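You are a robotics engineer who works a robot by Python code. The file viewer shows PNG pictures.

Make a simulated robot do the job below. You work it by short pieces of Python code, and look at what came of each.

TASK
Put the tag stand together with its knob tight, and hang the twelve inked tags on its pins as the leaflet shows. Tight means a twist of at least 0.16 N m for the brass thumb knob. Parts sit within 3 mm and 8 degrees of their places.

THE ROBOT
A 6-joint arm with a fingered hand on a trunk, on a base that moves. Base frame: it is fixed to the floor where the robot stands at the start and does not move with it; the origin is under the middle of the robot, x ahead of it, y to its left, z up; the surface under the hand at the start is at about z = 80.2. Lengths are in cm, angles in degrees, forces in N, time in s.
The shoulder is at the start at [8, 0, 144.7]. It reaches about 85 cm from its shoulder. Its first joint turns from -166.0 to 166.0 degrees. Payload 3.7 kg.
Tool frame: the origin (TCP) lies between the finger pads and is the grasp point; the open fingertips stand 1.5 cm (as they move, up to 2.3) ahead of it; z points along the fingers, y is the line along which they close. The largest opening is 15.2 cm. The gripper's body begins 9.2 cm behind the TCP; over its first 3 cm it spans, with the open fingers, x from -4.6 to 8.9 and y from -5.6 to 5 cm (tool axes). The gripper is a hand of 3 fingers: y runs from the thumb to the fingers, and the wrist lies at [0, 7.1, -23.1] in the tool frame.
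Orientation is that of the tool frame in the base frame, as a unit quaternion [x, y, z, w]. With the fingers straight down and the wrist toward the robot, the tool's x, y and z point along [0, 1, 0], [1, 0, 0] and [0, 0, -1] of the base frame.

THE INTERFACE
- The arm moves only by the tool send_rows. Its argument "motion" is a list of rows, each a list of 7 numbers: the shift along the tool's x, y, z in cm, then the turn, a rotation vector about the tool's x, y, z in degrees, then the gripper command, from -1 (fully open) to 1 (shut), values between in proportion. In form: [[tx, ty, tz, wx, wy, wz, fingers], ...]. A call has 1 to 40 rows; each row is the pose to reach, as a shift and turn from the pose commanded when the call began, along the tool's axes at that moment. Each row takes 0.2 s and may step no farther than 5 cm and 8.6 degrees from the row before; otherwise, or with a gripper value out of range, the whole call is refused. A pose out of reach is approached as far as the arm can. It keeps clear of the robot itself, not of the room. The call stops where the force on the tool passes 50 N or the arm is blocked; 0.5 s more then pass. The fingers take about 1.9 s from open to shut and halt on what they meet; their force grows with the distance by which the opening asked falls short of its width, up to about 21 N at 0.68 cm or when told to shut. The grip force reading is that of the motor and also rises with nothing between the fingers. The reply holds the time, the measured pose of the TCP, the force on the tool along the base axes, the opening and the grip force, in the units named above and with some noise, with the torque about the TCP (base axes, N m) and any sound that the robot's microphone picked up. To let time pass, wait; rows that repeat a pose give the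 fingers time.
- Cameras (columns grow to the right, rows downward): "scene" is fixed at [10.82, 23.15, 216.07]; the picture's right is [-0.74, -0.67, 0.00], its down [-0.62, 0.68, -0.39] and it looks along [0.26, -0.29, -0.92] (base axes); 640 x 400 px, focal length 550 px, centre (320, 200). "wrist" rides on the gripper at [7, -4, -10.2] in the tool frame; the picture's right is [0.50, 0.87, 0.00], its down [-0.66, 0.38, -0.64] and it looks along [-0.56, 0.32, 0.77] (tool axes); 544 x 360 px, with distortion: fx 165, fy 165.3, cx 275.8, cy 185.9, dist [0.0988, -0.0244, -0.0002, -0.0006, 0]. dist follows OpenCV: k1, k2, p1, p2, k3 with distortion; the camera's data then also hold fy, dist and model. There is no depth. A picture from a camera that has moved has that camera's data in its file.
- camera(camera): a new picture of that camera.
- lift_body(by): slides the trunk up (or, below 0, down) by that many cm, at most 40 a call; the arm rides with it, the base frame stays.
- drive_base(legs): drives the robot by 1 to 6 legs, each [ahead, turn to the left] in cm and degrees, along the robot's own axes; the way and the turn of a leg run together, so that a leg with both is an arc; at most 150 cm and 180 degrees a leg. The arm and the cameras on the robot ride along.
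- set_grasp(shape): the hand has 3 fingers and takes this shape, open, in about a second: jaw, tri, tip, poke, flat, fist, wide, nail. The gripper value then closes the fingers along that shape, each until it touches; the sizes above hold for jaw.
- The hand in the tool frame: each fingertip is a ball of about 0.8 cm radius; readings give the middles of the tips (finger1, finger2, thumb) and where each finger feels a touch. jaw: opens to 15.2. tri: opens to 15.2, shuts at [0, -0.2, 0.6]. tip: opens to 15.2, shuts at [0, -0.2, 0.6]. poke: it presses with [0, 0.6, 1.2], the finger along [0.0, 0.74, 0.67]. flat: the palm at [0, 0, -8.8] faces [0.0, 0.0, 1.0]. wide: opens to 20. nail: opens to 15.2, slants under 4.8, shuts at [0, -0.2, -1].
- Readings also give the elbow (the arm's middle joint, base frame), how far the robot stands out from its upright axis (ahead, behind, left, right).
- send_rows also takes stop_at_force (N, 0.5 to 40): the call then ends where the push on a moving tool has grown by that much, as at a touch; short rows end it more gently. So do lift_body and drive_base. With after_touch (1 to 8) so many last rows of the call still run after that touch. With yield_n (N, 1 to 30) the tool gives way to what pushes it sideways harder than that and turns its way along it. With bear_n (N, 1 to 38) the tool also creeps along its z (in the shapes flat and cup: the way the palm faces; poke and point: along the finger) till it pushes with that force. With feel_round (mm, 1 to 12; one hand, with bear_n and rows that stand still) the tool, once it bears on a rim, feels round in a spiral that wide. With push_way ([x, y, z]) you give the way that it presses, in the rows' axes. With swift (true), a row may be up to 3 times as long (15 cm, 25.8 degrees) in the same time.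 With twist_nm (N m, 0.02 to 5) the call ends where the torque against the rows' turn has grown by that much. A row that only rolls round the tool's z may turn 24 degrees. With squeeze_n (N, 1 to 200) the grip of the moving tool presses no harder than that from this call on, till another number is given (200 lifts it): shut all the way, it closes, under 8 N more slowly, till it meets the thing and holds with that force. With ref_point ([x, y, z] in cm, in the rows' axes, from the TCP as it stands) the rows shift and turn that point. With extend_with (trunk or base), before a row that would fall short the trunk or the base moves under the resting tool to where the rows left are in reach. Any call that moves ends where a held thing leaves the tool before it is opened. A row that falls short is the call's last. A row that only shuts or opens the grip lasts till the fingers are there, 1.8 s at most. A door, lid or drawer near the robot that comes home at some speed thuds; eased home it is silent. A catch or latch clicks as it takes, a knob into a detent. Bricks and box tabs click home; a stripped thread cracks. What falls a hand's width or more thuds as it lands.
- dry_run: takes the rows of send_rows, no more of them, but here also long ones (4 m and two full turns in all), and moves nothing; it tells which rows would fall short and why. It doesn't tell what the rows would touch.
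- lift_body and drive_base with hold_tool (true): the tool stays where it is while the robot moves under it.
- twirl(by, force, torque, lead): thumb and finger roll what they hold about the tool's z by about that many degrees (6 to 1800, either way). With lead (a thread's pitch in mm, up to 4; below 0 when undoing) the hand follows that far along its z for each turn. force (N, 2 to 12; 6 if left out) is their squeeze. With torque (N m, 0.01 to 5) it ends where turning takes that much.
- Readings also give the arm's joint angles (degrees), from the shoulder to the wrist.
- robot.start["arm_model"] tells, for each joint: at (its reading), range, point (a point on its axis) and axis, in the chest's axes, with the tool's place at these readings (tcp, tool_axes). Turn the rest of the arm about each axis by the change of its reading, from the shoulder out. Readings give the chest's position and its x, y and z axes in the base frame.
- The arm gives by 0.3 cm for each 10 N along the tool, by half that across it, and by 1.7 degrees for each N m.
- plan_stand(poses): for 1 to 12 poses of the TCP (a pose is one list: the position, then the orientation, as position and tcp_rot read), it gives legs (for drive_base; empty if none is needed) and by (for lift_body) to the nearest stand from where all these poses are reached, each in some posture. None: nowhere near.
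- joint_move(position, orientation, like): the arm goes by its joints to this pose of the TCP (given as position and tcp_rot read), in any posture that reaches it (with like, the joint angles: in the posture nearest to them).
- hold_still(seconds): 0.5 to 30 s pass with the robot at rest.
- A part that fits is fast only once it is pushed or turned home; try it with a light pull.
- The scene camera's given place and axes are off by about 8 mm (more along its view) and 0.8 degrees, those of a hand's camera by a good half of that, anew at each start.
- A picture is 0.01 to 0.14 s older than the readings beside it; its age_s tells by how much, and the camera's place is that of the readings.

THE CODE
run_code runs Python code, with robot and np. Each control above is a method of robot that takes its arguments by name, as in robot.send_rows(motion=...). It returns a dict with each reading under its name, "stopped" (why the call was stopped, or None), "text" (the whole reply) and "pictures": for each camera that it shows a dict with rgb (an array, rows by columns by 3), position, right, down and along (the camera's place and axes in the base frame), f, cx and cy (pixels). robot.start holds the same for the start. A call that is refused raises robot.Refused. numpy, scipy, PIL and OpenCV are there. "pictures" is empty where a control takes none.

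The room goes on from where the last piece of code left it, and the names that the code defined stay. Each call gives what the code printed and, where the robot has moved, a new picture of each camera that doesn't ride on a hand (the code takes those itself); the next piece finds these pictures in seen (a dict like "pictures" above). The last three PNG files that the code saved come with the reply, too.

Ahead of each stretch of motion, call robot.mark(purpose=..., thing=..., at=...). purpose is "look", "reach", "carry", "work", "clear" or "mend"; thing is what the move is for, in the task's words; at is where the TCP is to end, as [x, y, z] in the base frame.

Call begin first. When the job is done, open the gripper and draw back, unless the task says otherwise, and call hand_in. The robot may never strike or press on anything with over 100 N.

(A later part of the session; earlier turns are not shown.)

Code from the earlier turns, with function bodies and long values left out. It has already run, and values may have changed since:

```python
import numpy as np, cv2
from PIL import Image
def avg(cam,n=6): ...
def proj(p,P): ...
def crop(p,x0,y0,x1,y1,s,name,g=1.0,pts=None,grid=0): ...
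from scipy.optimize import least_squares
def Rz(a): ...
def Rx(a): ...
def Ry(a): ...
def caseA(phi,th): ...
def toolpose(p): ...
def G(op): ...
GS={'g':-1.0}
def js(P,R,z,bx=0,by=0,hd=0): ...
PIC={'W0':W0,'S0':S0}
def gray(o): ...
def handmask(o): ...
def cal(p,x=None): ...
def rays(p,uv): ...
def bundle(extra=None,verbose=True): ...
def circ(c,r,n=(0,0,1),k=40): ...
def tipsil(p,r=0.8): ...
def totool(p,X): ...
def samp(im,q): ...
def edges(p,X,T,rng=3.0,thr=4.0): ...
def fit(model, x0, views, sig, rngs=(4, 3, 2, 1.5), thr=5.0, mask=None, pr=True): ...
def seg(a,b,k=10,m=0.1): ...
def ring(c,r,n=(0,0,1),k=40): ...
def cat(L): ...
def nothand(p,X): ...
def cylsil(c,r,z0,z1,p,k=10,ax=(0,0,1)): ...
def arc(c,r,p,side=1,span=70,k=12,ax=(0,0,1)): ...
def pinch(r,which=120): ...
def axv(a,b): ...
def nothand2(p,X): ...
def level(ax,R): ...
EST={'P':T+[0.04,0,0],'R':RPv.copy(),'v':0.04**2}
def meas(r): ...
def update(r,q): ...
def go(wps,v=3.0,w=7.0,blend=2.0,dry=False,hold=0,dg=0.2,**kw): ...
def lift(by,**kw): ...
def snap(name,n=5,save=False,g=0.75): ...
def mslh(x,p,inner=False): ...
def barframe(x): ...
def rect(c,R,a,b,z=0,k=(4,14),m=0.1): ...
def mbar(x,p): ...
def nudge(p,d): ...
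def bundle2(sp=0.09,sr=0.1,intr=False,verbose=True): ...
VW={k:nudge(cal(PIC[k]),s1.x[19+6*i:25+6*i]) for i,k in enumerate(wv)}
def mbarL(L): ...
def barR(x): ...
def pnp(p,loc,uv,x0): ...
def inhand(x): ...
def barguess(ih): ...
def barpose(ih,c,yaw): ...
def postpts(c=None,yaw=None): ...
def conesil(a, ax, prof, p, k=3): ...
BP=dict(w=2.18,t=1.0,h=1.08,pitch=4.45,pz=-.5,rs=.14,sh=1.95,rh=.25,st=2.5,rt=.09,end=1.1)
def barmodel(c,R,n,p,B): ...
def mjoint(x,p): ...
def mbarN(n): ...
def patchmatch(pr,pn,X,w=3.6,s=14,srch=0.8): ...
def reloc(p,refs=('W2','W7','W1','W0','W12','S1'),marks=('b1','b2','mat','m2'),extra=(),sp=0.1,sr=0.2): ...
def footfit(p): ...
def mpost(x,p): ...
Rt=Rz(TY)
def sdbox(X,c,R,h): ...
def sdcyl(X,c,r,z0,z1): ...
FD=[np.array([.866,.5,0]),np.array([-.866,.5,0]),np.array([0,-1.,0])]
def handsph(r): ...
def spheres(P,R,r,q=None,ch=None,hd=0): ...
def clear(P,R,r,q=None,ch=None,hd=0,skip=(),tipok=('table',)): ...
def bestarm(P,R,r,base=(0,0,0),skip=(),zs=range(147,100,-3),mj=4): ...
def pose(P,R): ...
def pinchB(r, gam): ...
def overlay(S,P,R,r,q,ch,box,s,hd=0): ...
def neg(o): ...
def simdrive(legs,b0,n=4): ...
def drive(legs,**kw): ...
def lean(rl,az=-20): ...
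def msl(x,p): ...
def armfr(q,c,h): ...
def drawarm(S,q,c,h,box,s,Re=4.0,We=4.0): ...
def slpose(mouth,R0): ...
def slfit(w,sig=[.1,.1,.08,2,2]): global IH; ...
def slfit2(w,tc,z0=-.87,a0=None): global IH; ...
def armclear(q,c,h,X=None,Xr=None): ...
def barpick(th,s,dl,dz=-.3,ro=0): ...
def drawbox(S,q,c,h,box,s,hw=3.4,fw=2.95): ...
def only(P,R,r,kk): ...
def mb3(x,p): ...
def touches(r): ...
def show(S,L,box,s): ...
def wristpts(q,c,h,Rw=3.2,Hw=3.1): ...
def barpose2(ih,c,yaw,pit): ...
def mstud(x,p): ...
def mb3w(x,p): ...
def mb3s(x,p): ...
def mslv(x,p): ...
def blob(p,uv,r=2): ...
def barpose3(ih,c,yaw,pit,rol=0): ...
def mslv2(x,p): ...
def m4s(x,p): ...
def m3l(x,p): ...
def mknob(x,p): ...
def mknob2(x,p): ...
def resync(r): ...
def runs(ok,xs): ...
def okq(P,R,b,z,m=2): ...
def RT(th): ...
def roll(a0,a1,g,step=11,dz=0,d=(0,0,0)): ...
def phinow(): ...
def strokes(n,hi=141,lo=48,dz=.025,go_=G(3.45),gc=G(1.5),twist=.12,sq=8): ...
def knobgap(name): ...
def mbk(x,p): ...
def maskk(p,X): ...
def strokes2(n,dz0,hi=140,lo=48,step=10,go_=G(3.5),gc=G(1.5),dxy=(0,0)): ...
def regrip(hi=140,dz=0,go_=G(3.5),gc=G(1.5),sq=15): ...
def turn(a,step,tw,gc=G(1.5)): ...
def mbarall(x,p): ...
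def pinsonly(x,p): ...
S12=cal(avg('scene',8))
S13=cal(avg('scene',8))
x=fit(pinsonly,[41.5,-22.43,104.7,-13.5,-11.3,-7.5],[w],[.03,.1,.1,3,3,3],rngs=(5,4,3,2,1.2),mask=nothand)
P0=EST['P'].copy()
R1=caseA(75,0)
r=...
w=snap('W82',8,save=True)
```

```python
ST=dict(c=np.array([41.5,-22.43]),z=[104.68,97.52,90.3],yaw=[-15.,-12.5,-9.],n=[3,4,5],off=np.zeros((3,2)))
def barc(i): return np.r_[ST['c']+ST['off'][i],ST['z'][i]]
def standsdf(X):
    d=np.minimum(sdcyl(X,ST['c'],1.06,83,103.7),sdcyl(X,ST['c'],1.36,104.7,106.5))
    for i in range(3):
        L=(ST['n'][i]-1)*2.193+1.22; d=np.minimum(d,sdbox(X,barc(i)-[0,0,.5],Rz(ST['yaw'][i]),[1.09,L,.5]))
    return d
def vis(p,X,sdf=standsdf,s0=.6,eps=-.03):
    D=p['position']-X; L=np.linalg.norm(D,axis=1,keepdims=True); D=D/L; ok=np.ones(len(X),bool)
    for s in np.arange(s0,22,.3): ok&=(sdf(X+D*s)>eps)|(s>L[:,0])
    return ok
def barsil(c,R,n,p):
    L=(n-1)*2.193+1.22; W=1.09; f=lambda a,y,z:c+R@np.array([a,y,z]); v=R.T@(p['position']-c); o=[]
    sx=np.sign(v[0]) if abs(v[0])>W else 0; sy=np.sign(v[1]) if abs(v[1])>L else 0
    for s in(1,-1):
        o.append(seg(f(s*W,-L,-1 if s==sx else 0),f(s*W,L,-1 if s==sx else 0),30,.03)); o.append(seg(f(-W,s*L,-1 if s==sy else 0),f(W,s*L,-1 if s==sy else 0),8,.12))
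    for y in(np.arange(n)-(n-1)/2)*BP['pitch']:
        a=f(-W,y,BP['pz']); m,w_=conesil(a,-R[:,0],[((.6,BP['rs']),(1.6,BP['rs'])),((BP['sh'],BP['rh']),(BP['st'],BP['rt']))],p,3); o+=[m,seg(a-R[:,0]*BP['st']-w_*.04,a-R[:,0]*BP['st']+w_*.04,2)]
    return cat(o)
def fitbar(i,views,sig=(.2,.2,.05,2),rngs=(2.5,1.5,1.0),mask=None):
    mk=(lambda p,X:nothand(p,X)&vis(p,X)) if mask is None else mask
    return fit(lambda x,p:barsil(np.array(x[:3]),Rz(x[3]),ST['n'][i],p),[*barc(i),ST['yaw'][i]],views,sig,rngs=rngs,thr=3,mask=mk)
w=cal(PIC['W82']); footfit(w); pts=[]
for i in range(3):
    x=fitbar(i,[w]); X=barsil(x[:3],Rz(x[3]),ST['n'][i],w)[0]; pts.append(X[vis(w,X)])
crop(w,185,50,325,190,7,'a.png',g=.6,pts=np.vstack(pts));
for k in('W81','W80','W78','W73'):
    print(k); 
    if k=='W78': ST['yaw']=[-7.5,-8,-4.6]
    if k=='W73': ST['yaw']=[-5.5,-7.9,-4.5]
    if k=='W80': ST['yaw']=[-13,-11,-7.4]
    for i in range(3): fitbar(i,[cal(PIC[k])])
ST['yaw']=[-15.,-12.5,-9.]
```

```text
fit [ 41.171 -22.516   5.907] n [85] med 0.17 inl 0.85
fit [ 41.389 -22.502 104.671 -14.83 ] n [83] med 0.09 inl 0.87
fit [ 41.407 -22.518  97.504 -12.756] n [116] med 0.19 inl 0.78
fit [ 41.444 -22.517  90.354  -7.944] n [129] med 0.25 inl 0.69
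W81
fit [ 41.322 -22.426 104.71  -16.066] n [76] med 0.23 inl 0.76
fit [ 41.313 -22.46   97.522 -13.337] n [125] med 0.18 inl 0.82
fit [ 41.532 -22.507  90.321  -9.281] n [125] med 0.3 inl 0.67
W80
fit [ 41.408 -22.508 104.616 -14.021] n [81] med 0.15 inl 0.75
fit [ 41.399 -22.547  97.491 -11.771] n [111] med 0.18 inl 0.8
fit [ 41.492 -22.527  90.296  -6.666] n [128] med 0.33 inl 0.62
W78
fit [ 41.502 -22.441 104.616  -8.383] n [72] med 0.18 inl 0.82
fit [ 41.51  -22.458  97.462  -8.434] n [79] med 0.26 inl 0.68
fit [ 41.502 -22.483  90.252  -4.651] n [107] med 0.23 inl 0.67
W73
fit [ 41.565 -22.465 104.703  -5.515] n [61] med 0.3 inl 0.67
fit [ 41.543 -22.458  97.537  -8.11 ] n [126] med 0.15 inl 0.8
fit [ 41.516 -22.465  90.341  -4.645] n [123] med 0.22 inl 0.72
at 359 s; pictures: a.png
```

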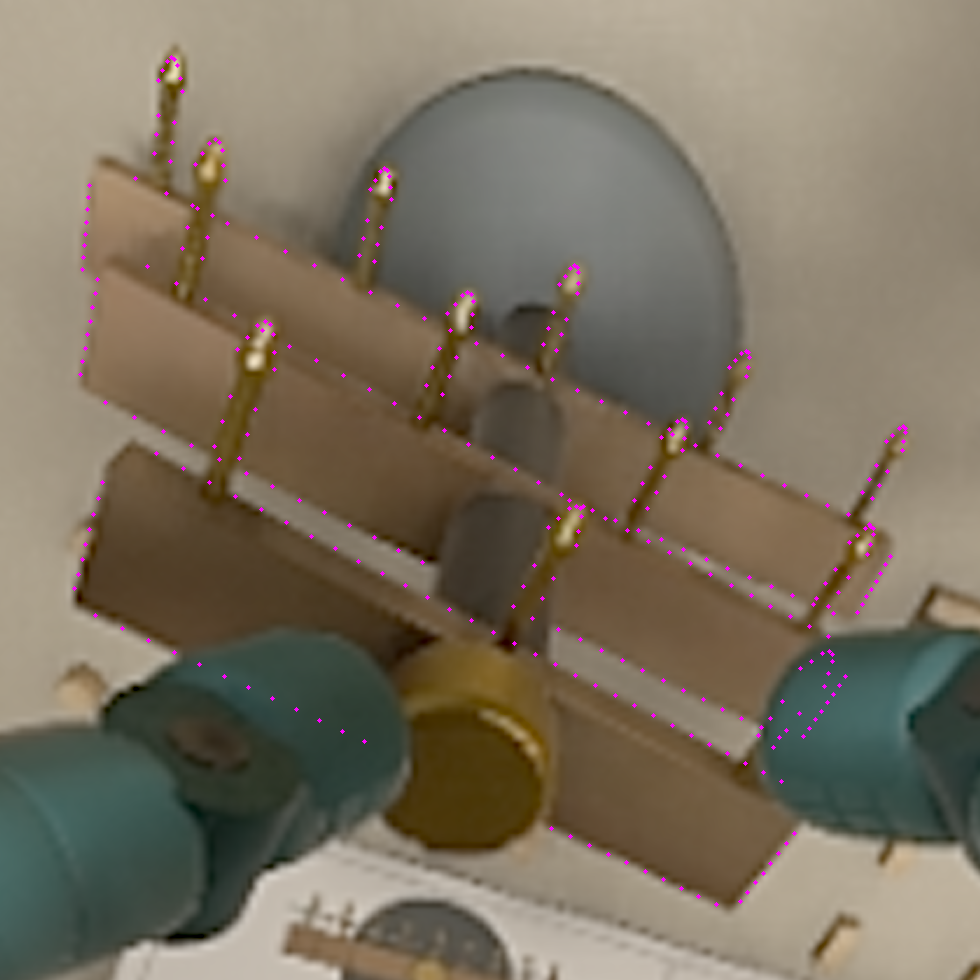

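```python
w=snap('W83',30)
def footimg(p,yaws):
    x=fit(lambda x,p:ring([x[0],x[1],83.05],x[2],k=120),[41.43,-22.5,5.93],[p],[.5,.5,.05],rngs=(3,2,1.2),mask=nothand,pr=False)
    I,J=np.meshgrid(np.arange(130),np.arange(130)); X=np.stack([x[0]+6.5-J/10,x[1]+6.5-I/10,np.full(I.shape,83.05)],-1)
    q=proj(p,X).astype(np.float32); g=np.log(cv2.remap(p['rgb'].astype(np.float32).sum(2),q[...,0],q[...,1],cv2.INTER_CUBIC).clip(5))
    y0=ST['yaw']; ST['yaw']=yaws; m=vis(p,X.reshape(-1,3),eps=.35).reshape(I.shape)&nothand(p,X.reshape(-1,3)).reshape(I.shape); ST['yaw']=y0
    c=cv2.remap(p['rgb'].astype(np.float32),q[...,0],q[...,1],cv2.INTER_LINEAR); m&=cv2.erode((c[...,0]<c[...,2]*1.17).astype(np.uint8),np.ones((7,7)))>0
    rr=np.hypot(I-65,J-65)/10; m&=(rr<5.4)&(rr>1.6)&(q[...,1]>2)
    m=m.astype(np.float32); B=lambda a,s:cv2.GaussianBlur(a,(0,0),s)
    return (B(g*m,1.5)/(B(m,1.5)+1e-3)-B(g*m,6)/(B(m,6)+1e-3))*m,m
bef=[footimg(cal(PIC[k]),[-5.5,-8,-4.5]) for k in('W70','W71','W73','W74','W75','W76','W67','W61')]
aft=[footimg(cal(PIC[k]),[-15,-12.7,-8]) for k in('W83','W81')]
Image.fromarray(cv2.resize(np.clip(128+np.vstack([np.hstack([a for a,m in bef[:5]]),np.hstack([a for a,m in bef[5:]+aft])])*5000,0,255).astype(np.uint8),None,fx=2.4,fy=2.4)).save('a.png')
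```

```text
at 359 s; pictures: a.png
```

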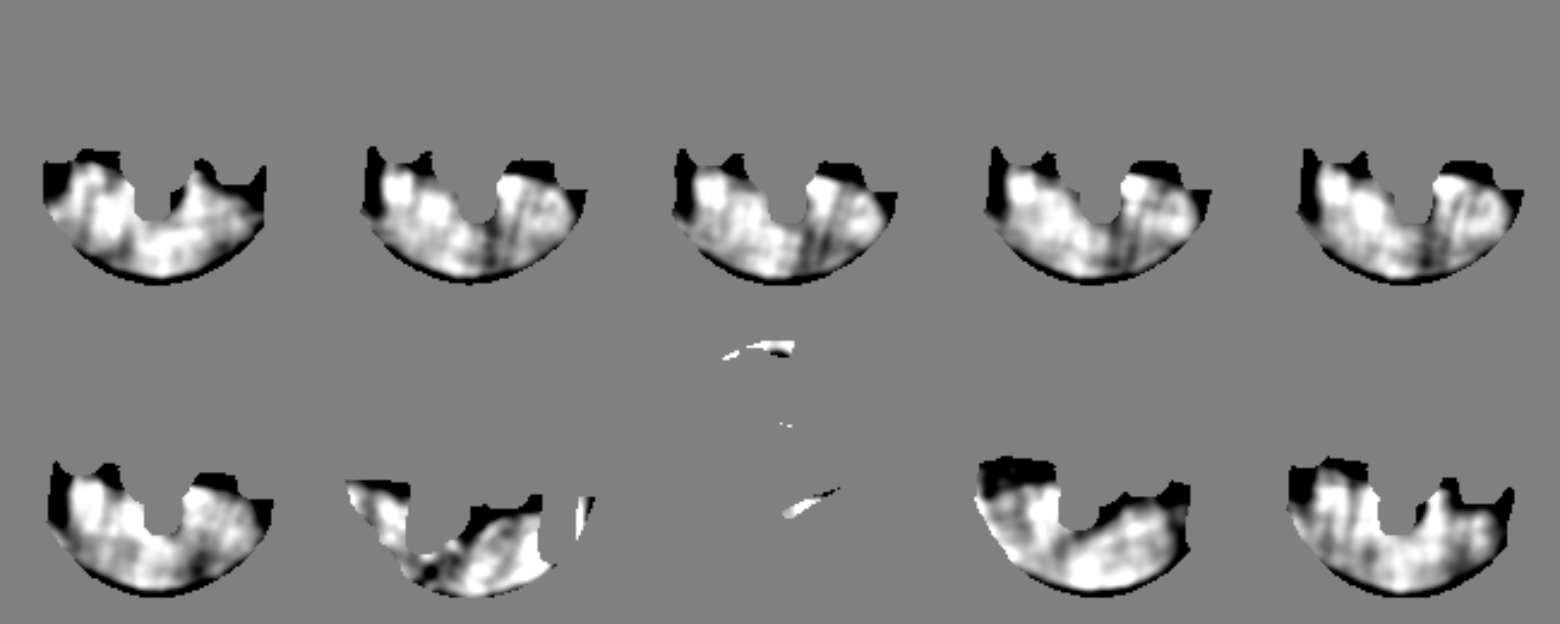

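```python
ST['c']=np.array([41.41,-22.51]); ST['z']=[104.68,97.51,90.33]; ST['yaw']=[-14.9,-12.7,-8.1]
TN=[['white','green','yellow','grey'],['red','blue','teal','purple'],['pink','orange','black','brown']]
T0={n:np.array([48.5,8.5,86.])+Rt@[-6.4*i,-5.1*j,0] for i,row in enumerate(TN) for j,n in enumerate(row)}
def viewsof(X,maxd=30):
    o=[]
    for k in PIC:
        if k[0]!='W': continue
        p=VW[k] if k in VW else cal(PIC[k]); u=proj(p,X); d=p['position']-X
        if 15<u[0]<530 and 15<u[1]<345 and np.linalg.norm(d)<maxd and nothand(p,X[None])[0]: o.append((round(float(np.linalg.norm(d)),1),k,round(float(d@Rt[:,0]/np.linalg.norm(d)),2)))
    return sorted(o)
for n in T0: print(n,np.round(T0[n],1),viewsof(T0[n])[:7])
ims=[]
for k,n in[('W12','white'),('W13','white'),('W17','green'),('W30','yellow'),('W30','blue'),('W1','white')]:
    p=VW[k] if k in VW else cal(PIC[k]); u=np.round(proj(p,T0[n]-[0,0,1])); ims.append(crop(p,u[0]-55,u[1]-45,u[0]+55,u[1]+45,5,None,g=.65,grid=10))
Image.fromarray(np.vstack([np.hstack(ims[:3]),np.hstack(ims[3:])])).save('a.png')
```

```text
white [48.5  8.5 86. ] [(17.6, 'W12', 0.59), (19.1, 'W30', 0.29), (19.3, 'W29', 0.27), (20.1, 'W16', 0.54), (20.1, 'W17', 0.54)]
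green [47.8  3.4 86. ] [(15.5, 'W30', 0.36), (15.8, 'W29', 0.33)]
yellow [47.1 -1.6 86. ] [(13.0, 'W30', 0.43), (13.3, 'W29', 0.4), (25.4, 'W1', 0.14)]
grey [46.5 -6.7 86. ] [(16.9, 'W0', 0.12), (22.2, 'W1', 0.16), (29.6, 'W61', 0.14)]
red [42.2  9.4 86. ] [(21.8, 'W30', 0.55), (21.9, 'W29', 0.53)]
blue [41.5  4.3 86. ] []
teal [40.8 -0.8 86. ] []
purple [40.1 -5.8 86. ] [(24.1, 'W1', 0.42), (25.7, 'W28', 0.16)]
pink [35.8 10.2 86. ] []
orange [35.1  5.2 86. ] []
black [34.4  0.1 86. ] []
brown [33.8 -4.9 86. ] []
at 359 s; pictures: a.png
```

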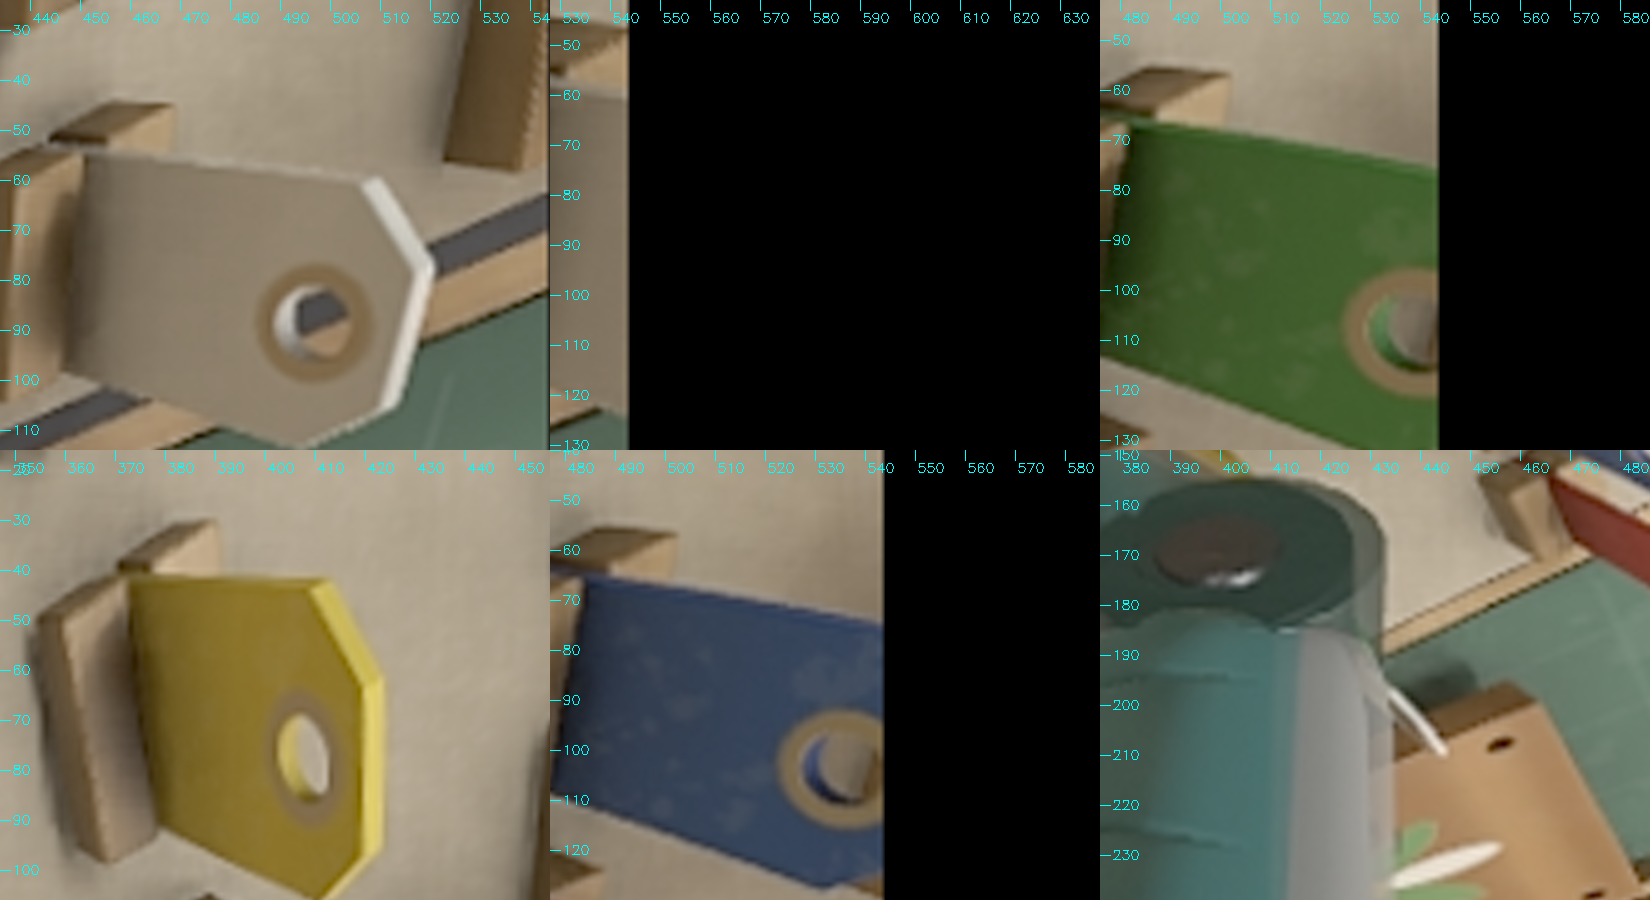

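```python
def V(k): return VW[k] if k in VW else cal(PIC[k])
TS=dict(a=1.6,cx=.85,cz=.85,hd=1.3,hr=.45,t=.25,H=6.)
def tagR(x): return Rz(x[3])@Ry(x[4])@Rx(x[5])
def tagmodel(x,p,S=None,low=4.2,hole=True):
    S=S or TS; c=np.array(x[:3]); R=tagR(x); v=R.T@(p['position']-c); s=np.sign(v[0]); t=S['t']/2; a=S['a']; f=lambda u,y,z:c+R@np.array([u,y,z])
    P=[(-a,-low),(-a,-S['cz']),(-a+S['cx'],0),(a-S['cx'],0),(a,-S['cz']),(a,-low)]; o=[]
    if low>=S['H']-.01: P.append((-a,-low))
    for (y0,z0),(y1,z1),k in zip(P[:-1],P[1:],(12,5,7,5,12,10)):
        n=np.array([-(z1-z0),y1-y0]); facing=n@(v[1:]-[y0,z0])>0; u=-s*t if facing else s*t
        o.append(seg(f(u,y0,z0),f(u,y1,z1),k,.13))
    if hole: o.append(ring(f(s*t,0,-S['hd']),S['hr'],R[:,0],20))
    return cat(o)
obs={'white':('W12',(434,24),[((1,-1,'s'),(362,184)),((1,-1,'t'),(416,268)),((1,1,'t'),(383,403)),((-1,-1,'s'),(381,178)),((-1,-1,'t'),(436,262)),((-1,1,'t'),(400,403)),((1,-1,'b'),(84,154)),((1,1,'b'),(62,370)),((1,0,'h'),(312,323))]),
     'yellow':('W30',(347,16-90),[((1,-1,'s'),(311,587)),((1,-1,'t'),(363,686)),((1,1,'t'),(364,850)),((-1,-1,'s'),(329,579)),((-1,-1,'t'),(384,679)),((-1,1,'t'),(384,848)),((1,-1,'b'),(129,577)),((1,1,'b'),(158,823)),((1,0,'h'),(303,757))])}
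def f(y):
    a,cx,cz,hd,t,lo=y[:6]; o=[]
    for i,(n,(k,o0,L)) in enumerate(obs.items()):
        c=np.r_[y[6+2*i:8+2*i],87.05]; R=Rz(-7.7)@Ry(y[10+i])
        for (sx,sy,kind),u in L:
            X={'s':(sy*a,-cz),'t':(sy*(a-cx),0),'b':(sy*a,-lo),'h':(0,-hd)}[kind]; o+=list(proj(V(k),c+R@[sx*t/2,*X])-np.array(u)/5-o0)
    return np.r_[o,y[10:]/3]
s=least_squares(f,[1.6,.85,.85,1.3,.25,4.5,48.5,8.5,47.1,-1.6,0,0]); print(np.round(s.x,2),np.round(np.abs(s.fun).max(),2))
TS.update(zip(('a','cx','cz','hd','t'),s.x[:5]))
dT=(np.r_[s.x[6:8],0]-T0['white']+np.r_[s.x[8:10],0]-T0['yellow'])/2
TP={n:np.r_[T0[n][:2]+dT[:2],87.05,-7.7,0,0] for n in T0}
ims=[]
for k,box,sc in[('W30',(330,0,544,230),3.6),('W82',(310,60,450,170),6),('W1',(250,20,544,260),3)]:
    p=V(k); ims.append(crop(p,*box,sc,None,g=.65,pts=np.vstack([tagmodel(TP[n],p)[0] for n in TP])))
Image.fromarray(ims[0]).save('a.png'); Image.fromarray(np.hstack([ims[1],ims[2][:660]])).save('b.png')
crop(S13,225,215,345,330,8,'c.png',g=.7,pts=np.vstack([tagmodel(TP[n],S13,hole=False)[0][::2] for n in TP]));
```

```text
[ 1.55  0.77  0.78  1.    0.14  4.69 48.83  9.19 47.42 -1.13 -0.13  0.17] 0.93
at 359 s; pictures: a.png, b.png, c.png
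```

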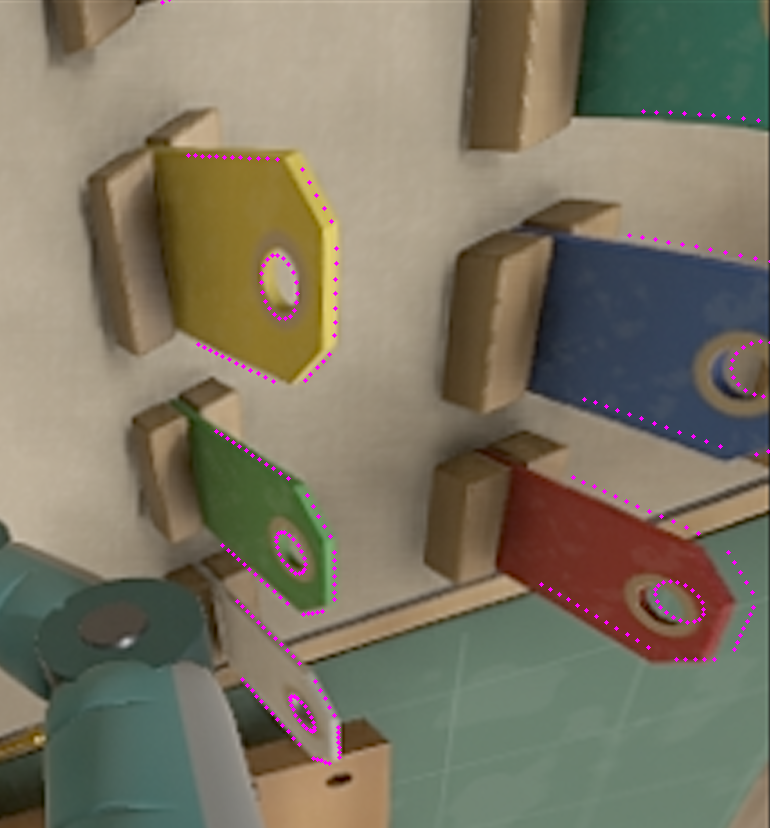

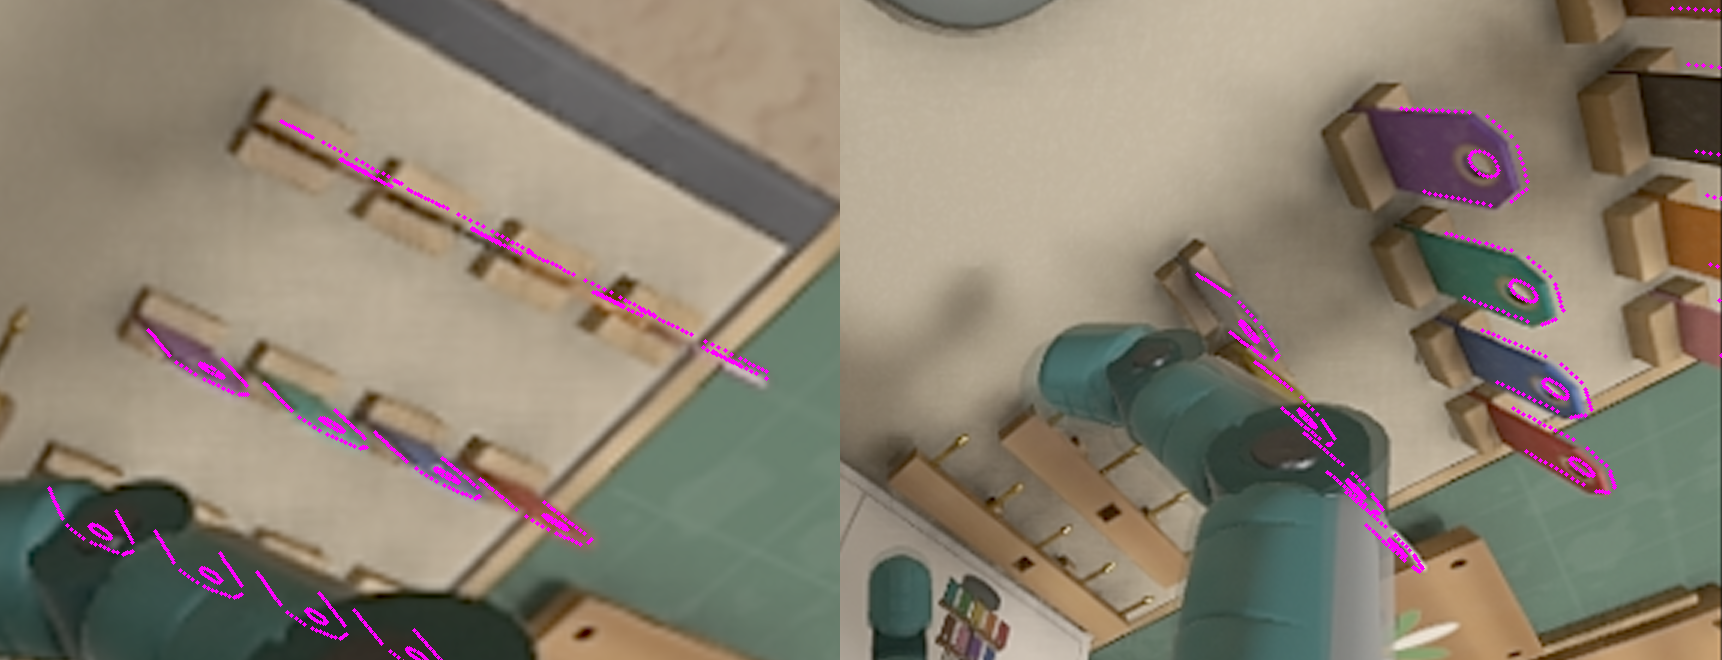

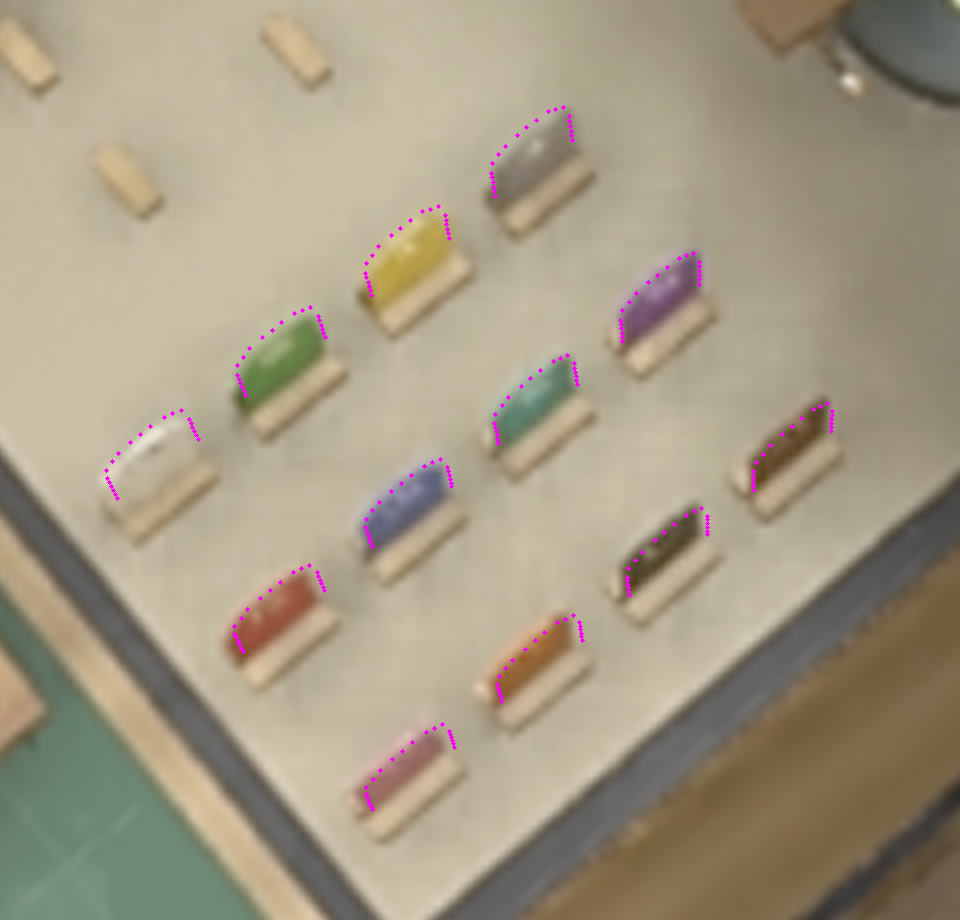

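```python
TR={n:(i,j) for i,row in enumerate(TN) for j,n in enumerate(row)}
def gridpose(g,n):
    i,j=TR[n]; return np.r_[np.array(g[:3])+Rz(g[5])@[-g[3]*i,-g[4]*j,0],g[5],0,0]
VS={'W30':['yellow','green','blue','red','teal','white'],'W29':['yellow','green','blue','red'],'W12':['white','green'],'W17':['white','green'],'W1':['purple','teal','blue','red','black','orange'],'W82':['purple','teal','red'],'S':list(TR)}
views=[]
for k in VS:
    p=dict(S13) if k=='S' else dict(V(k)); p['key']=k; views.append(p)
def mall(x,p):
    S=dict(zip(('a','cx','cz','hd','hr','t'),x[6:12]),H=6.); return cat([tagmodel(gridpose(x,n),p,S,low=3.6,hole=p['key'] not in('S','W82')) for n in VS[p['key']]])
def mk(p,X): return np.ones(len(X),bool) if p['key']=='S' else nothand(p,X)|np.array([p['key'] in('W30','W29','W1') and False]*len(X))
x0=[48.8,9.1,86.8,6.3,5.1,-7.7,1.58,.8,.8,1.02,.42,.2]
xg=fit(mall,x0,views,[.3,.3,.3,.2,.1,.3,.1,.1,.1,.1,.05,.05],rngs=(5,4,3,2,1.5),thr=4,mask=mk)
ims=[crop(p,*box,sc,None,g=.65,pts=mall(xg,p)[0]) for p,box,sc in[(views[0],(330,0,544,230),3.6),(views[2],(420,0,544,138),6)]]
Image.fromarray(np.hstack(ims)).save('a.png')
Image.fromarray(np.hstack([crop(views[4],400,30,544,200,5,None,g=.65,pts=mall(xg,views[4])[0]),crop(S13,230,220,345,326.25,8,None,g=.7,pts=mall(xg,views[-1])[0][::2])])).save('b.png')
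```

```text
fit [48.759  9.383 86.72   6.235  5.217 -7.664  1.592  0.672  0.565  0.905  0.438  0.063] n [268, 213, 77, 94, 203, 121, 492] med 0.3 inl 0.65
at 359 s; pictures: a.png, b.png
```

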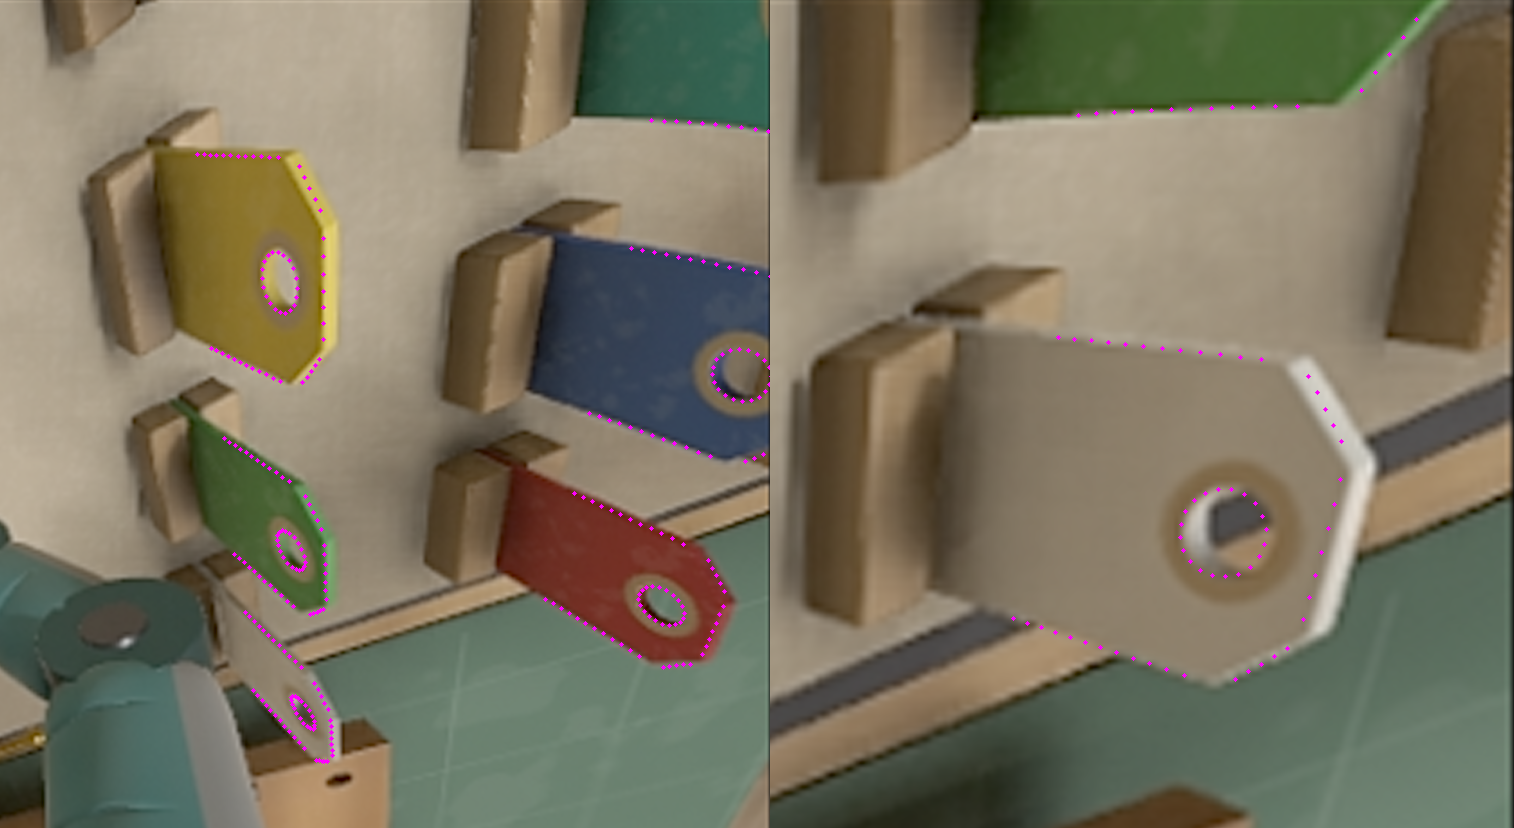

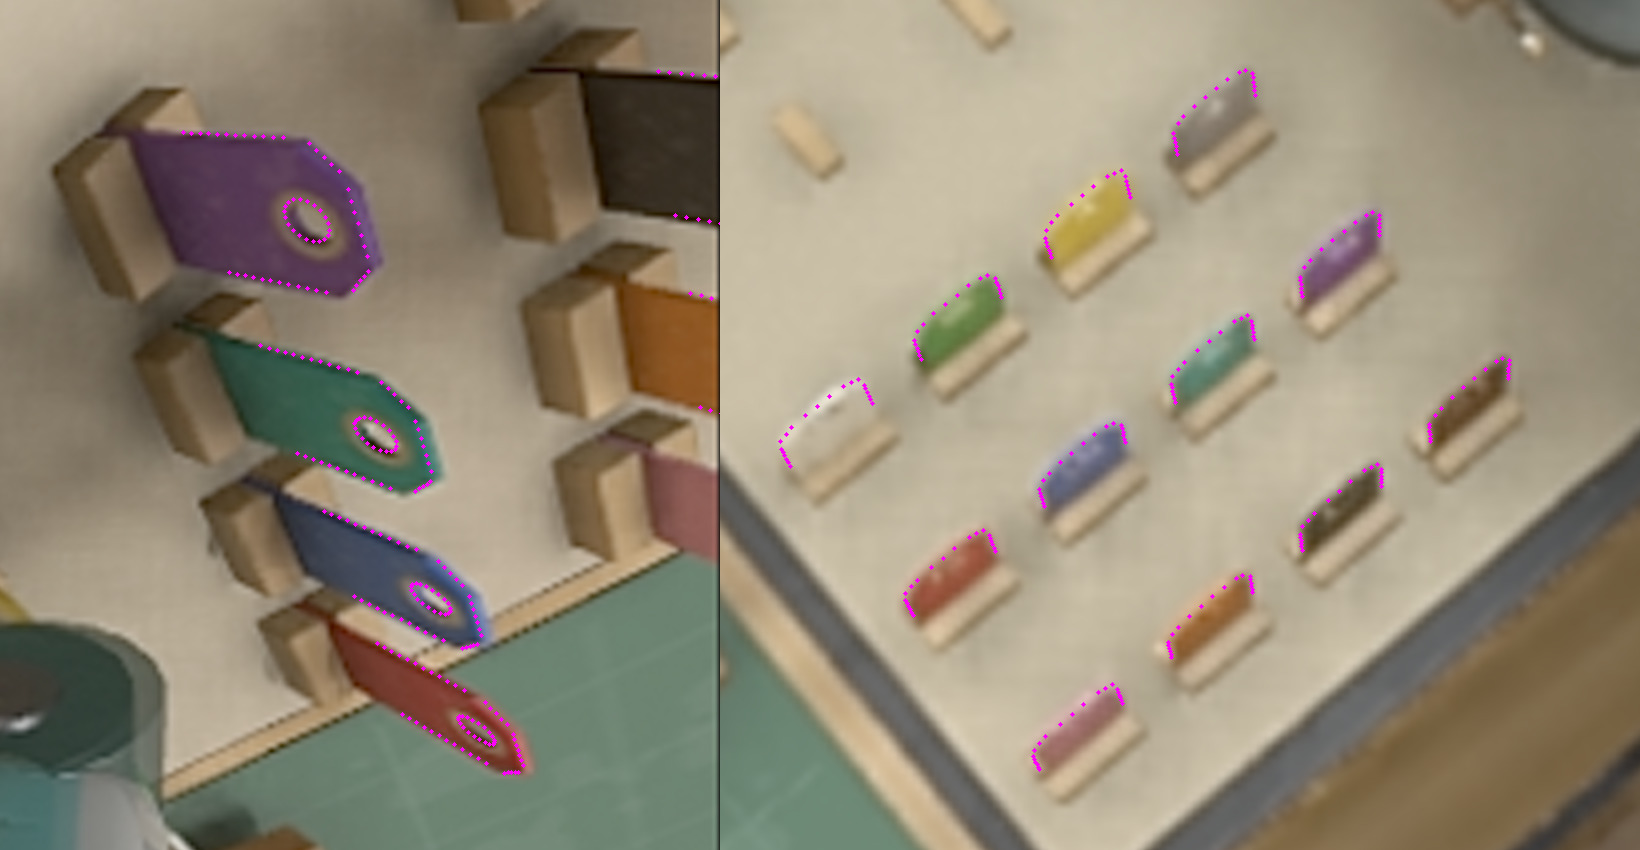

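```python
TS=dict(a=1.6,cx=.8,cz=.8,hd=1.03,hr=.44,t=.15,H=5.75)
xg=np.r_[48.76,9.38,86.85,6.235,5.217,-7.66]
TP={n:gridpose(xg,n) for n in TR}
def toolview(p):
    q=dict(p); P,R=toolpose(p['raw']); q['position']=R.T@(p['position']-P)
    for k in('right','down','along'): q[k]=R.T@p[k]
    q.pop('hm',None); return q
def mtip(x,p):
    o=[]
    for t,u in zip(p['tips'],FD):
        u=np.array(u,float); c=t+u*x[0]+[0,0,x[1]]; ax=-u*np.sin(np.radians(x[3]))+np.array([0,0,np.cos(np.radians(x[3]))])
        v=p['position']-c; d=np.linalg.norm(v); v/=d; e1=ax-v*(ax@v); e1/=np.linalg.norm(e1); e2=np.cross(v,e1); a=np.radians(np.linspace(-90,90,17))[:,None]
        o.append((c+x[2]*(e1*np.cos(a)+e2*np.sin(a)),-e1*np.sin(a)+e2*np.cos(a)))
        for s in(1,-1): o.append(seg(c+s*x[2]*e2,c+s*x[2]*e2-ax*.9,4))
    return cat(o)
vs=[toolview(cal(PIC[k])) for k in('W35','W61','W46','W38')]
xt=fit(mtip,[.1,-.1,.9,43],vs,[.3,.3,.1,10],rngs=(4,3,2,1.5),thr=4)
Image.fromarray(np.vstack([crop(p,185,130,355,235,7,None,g=.6,pts=np.vstack([mtip(xt,p)[0],p['tips']])) for p in vs[:2]])).save('a.png')
```

```text
fit [ 0.331  0.041  1.088 36.701] n [72, 74, 75, 75] med 0.59 inl 0.45
at 359 s; pictures: a.png
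```

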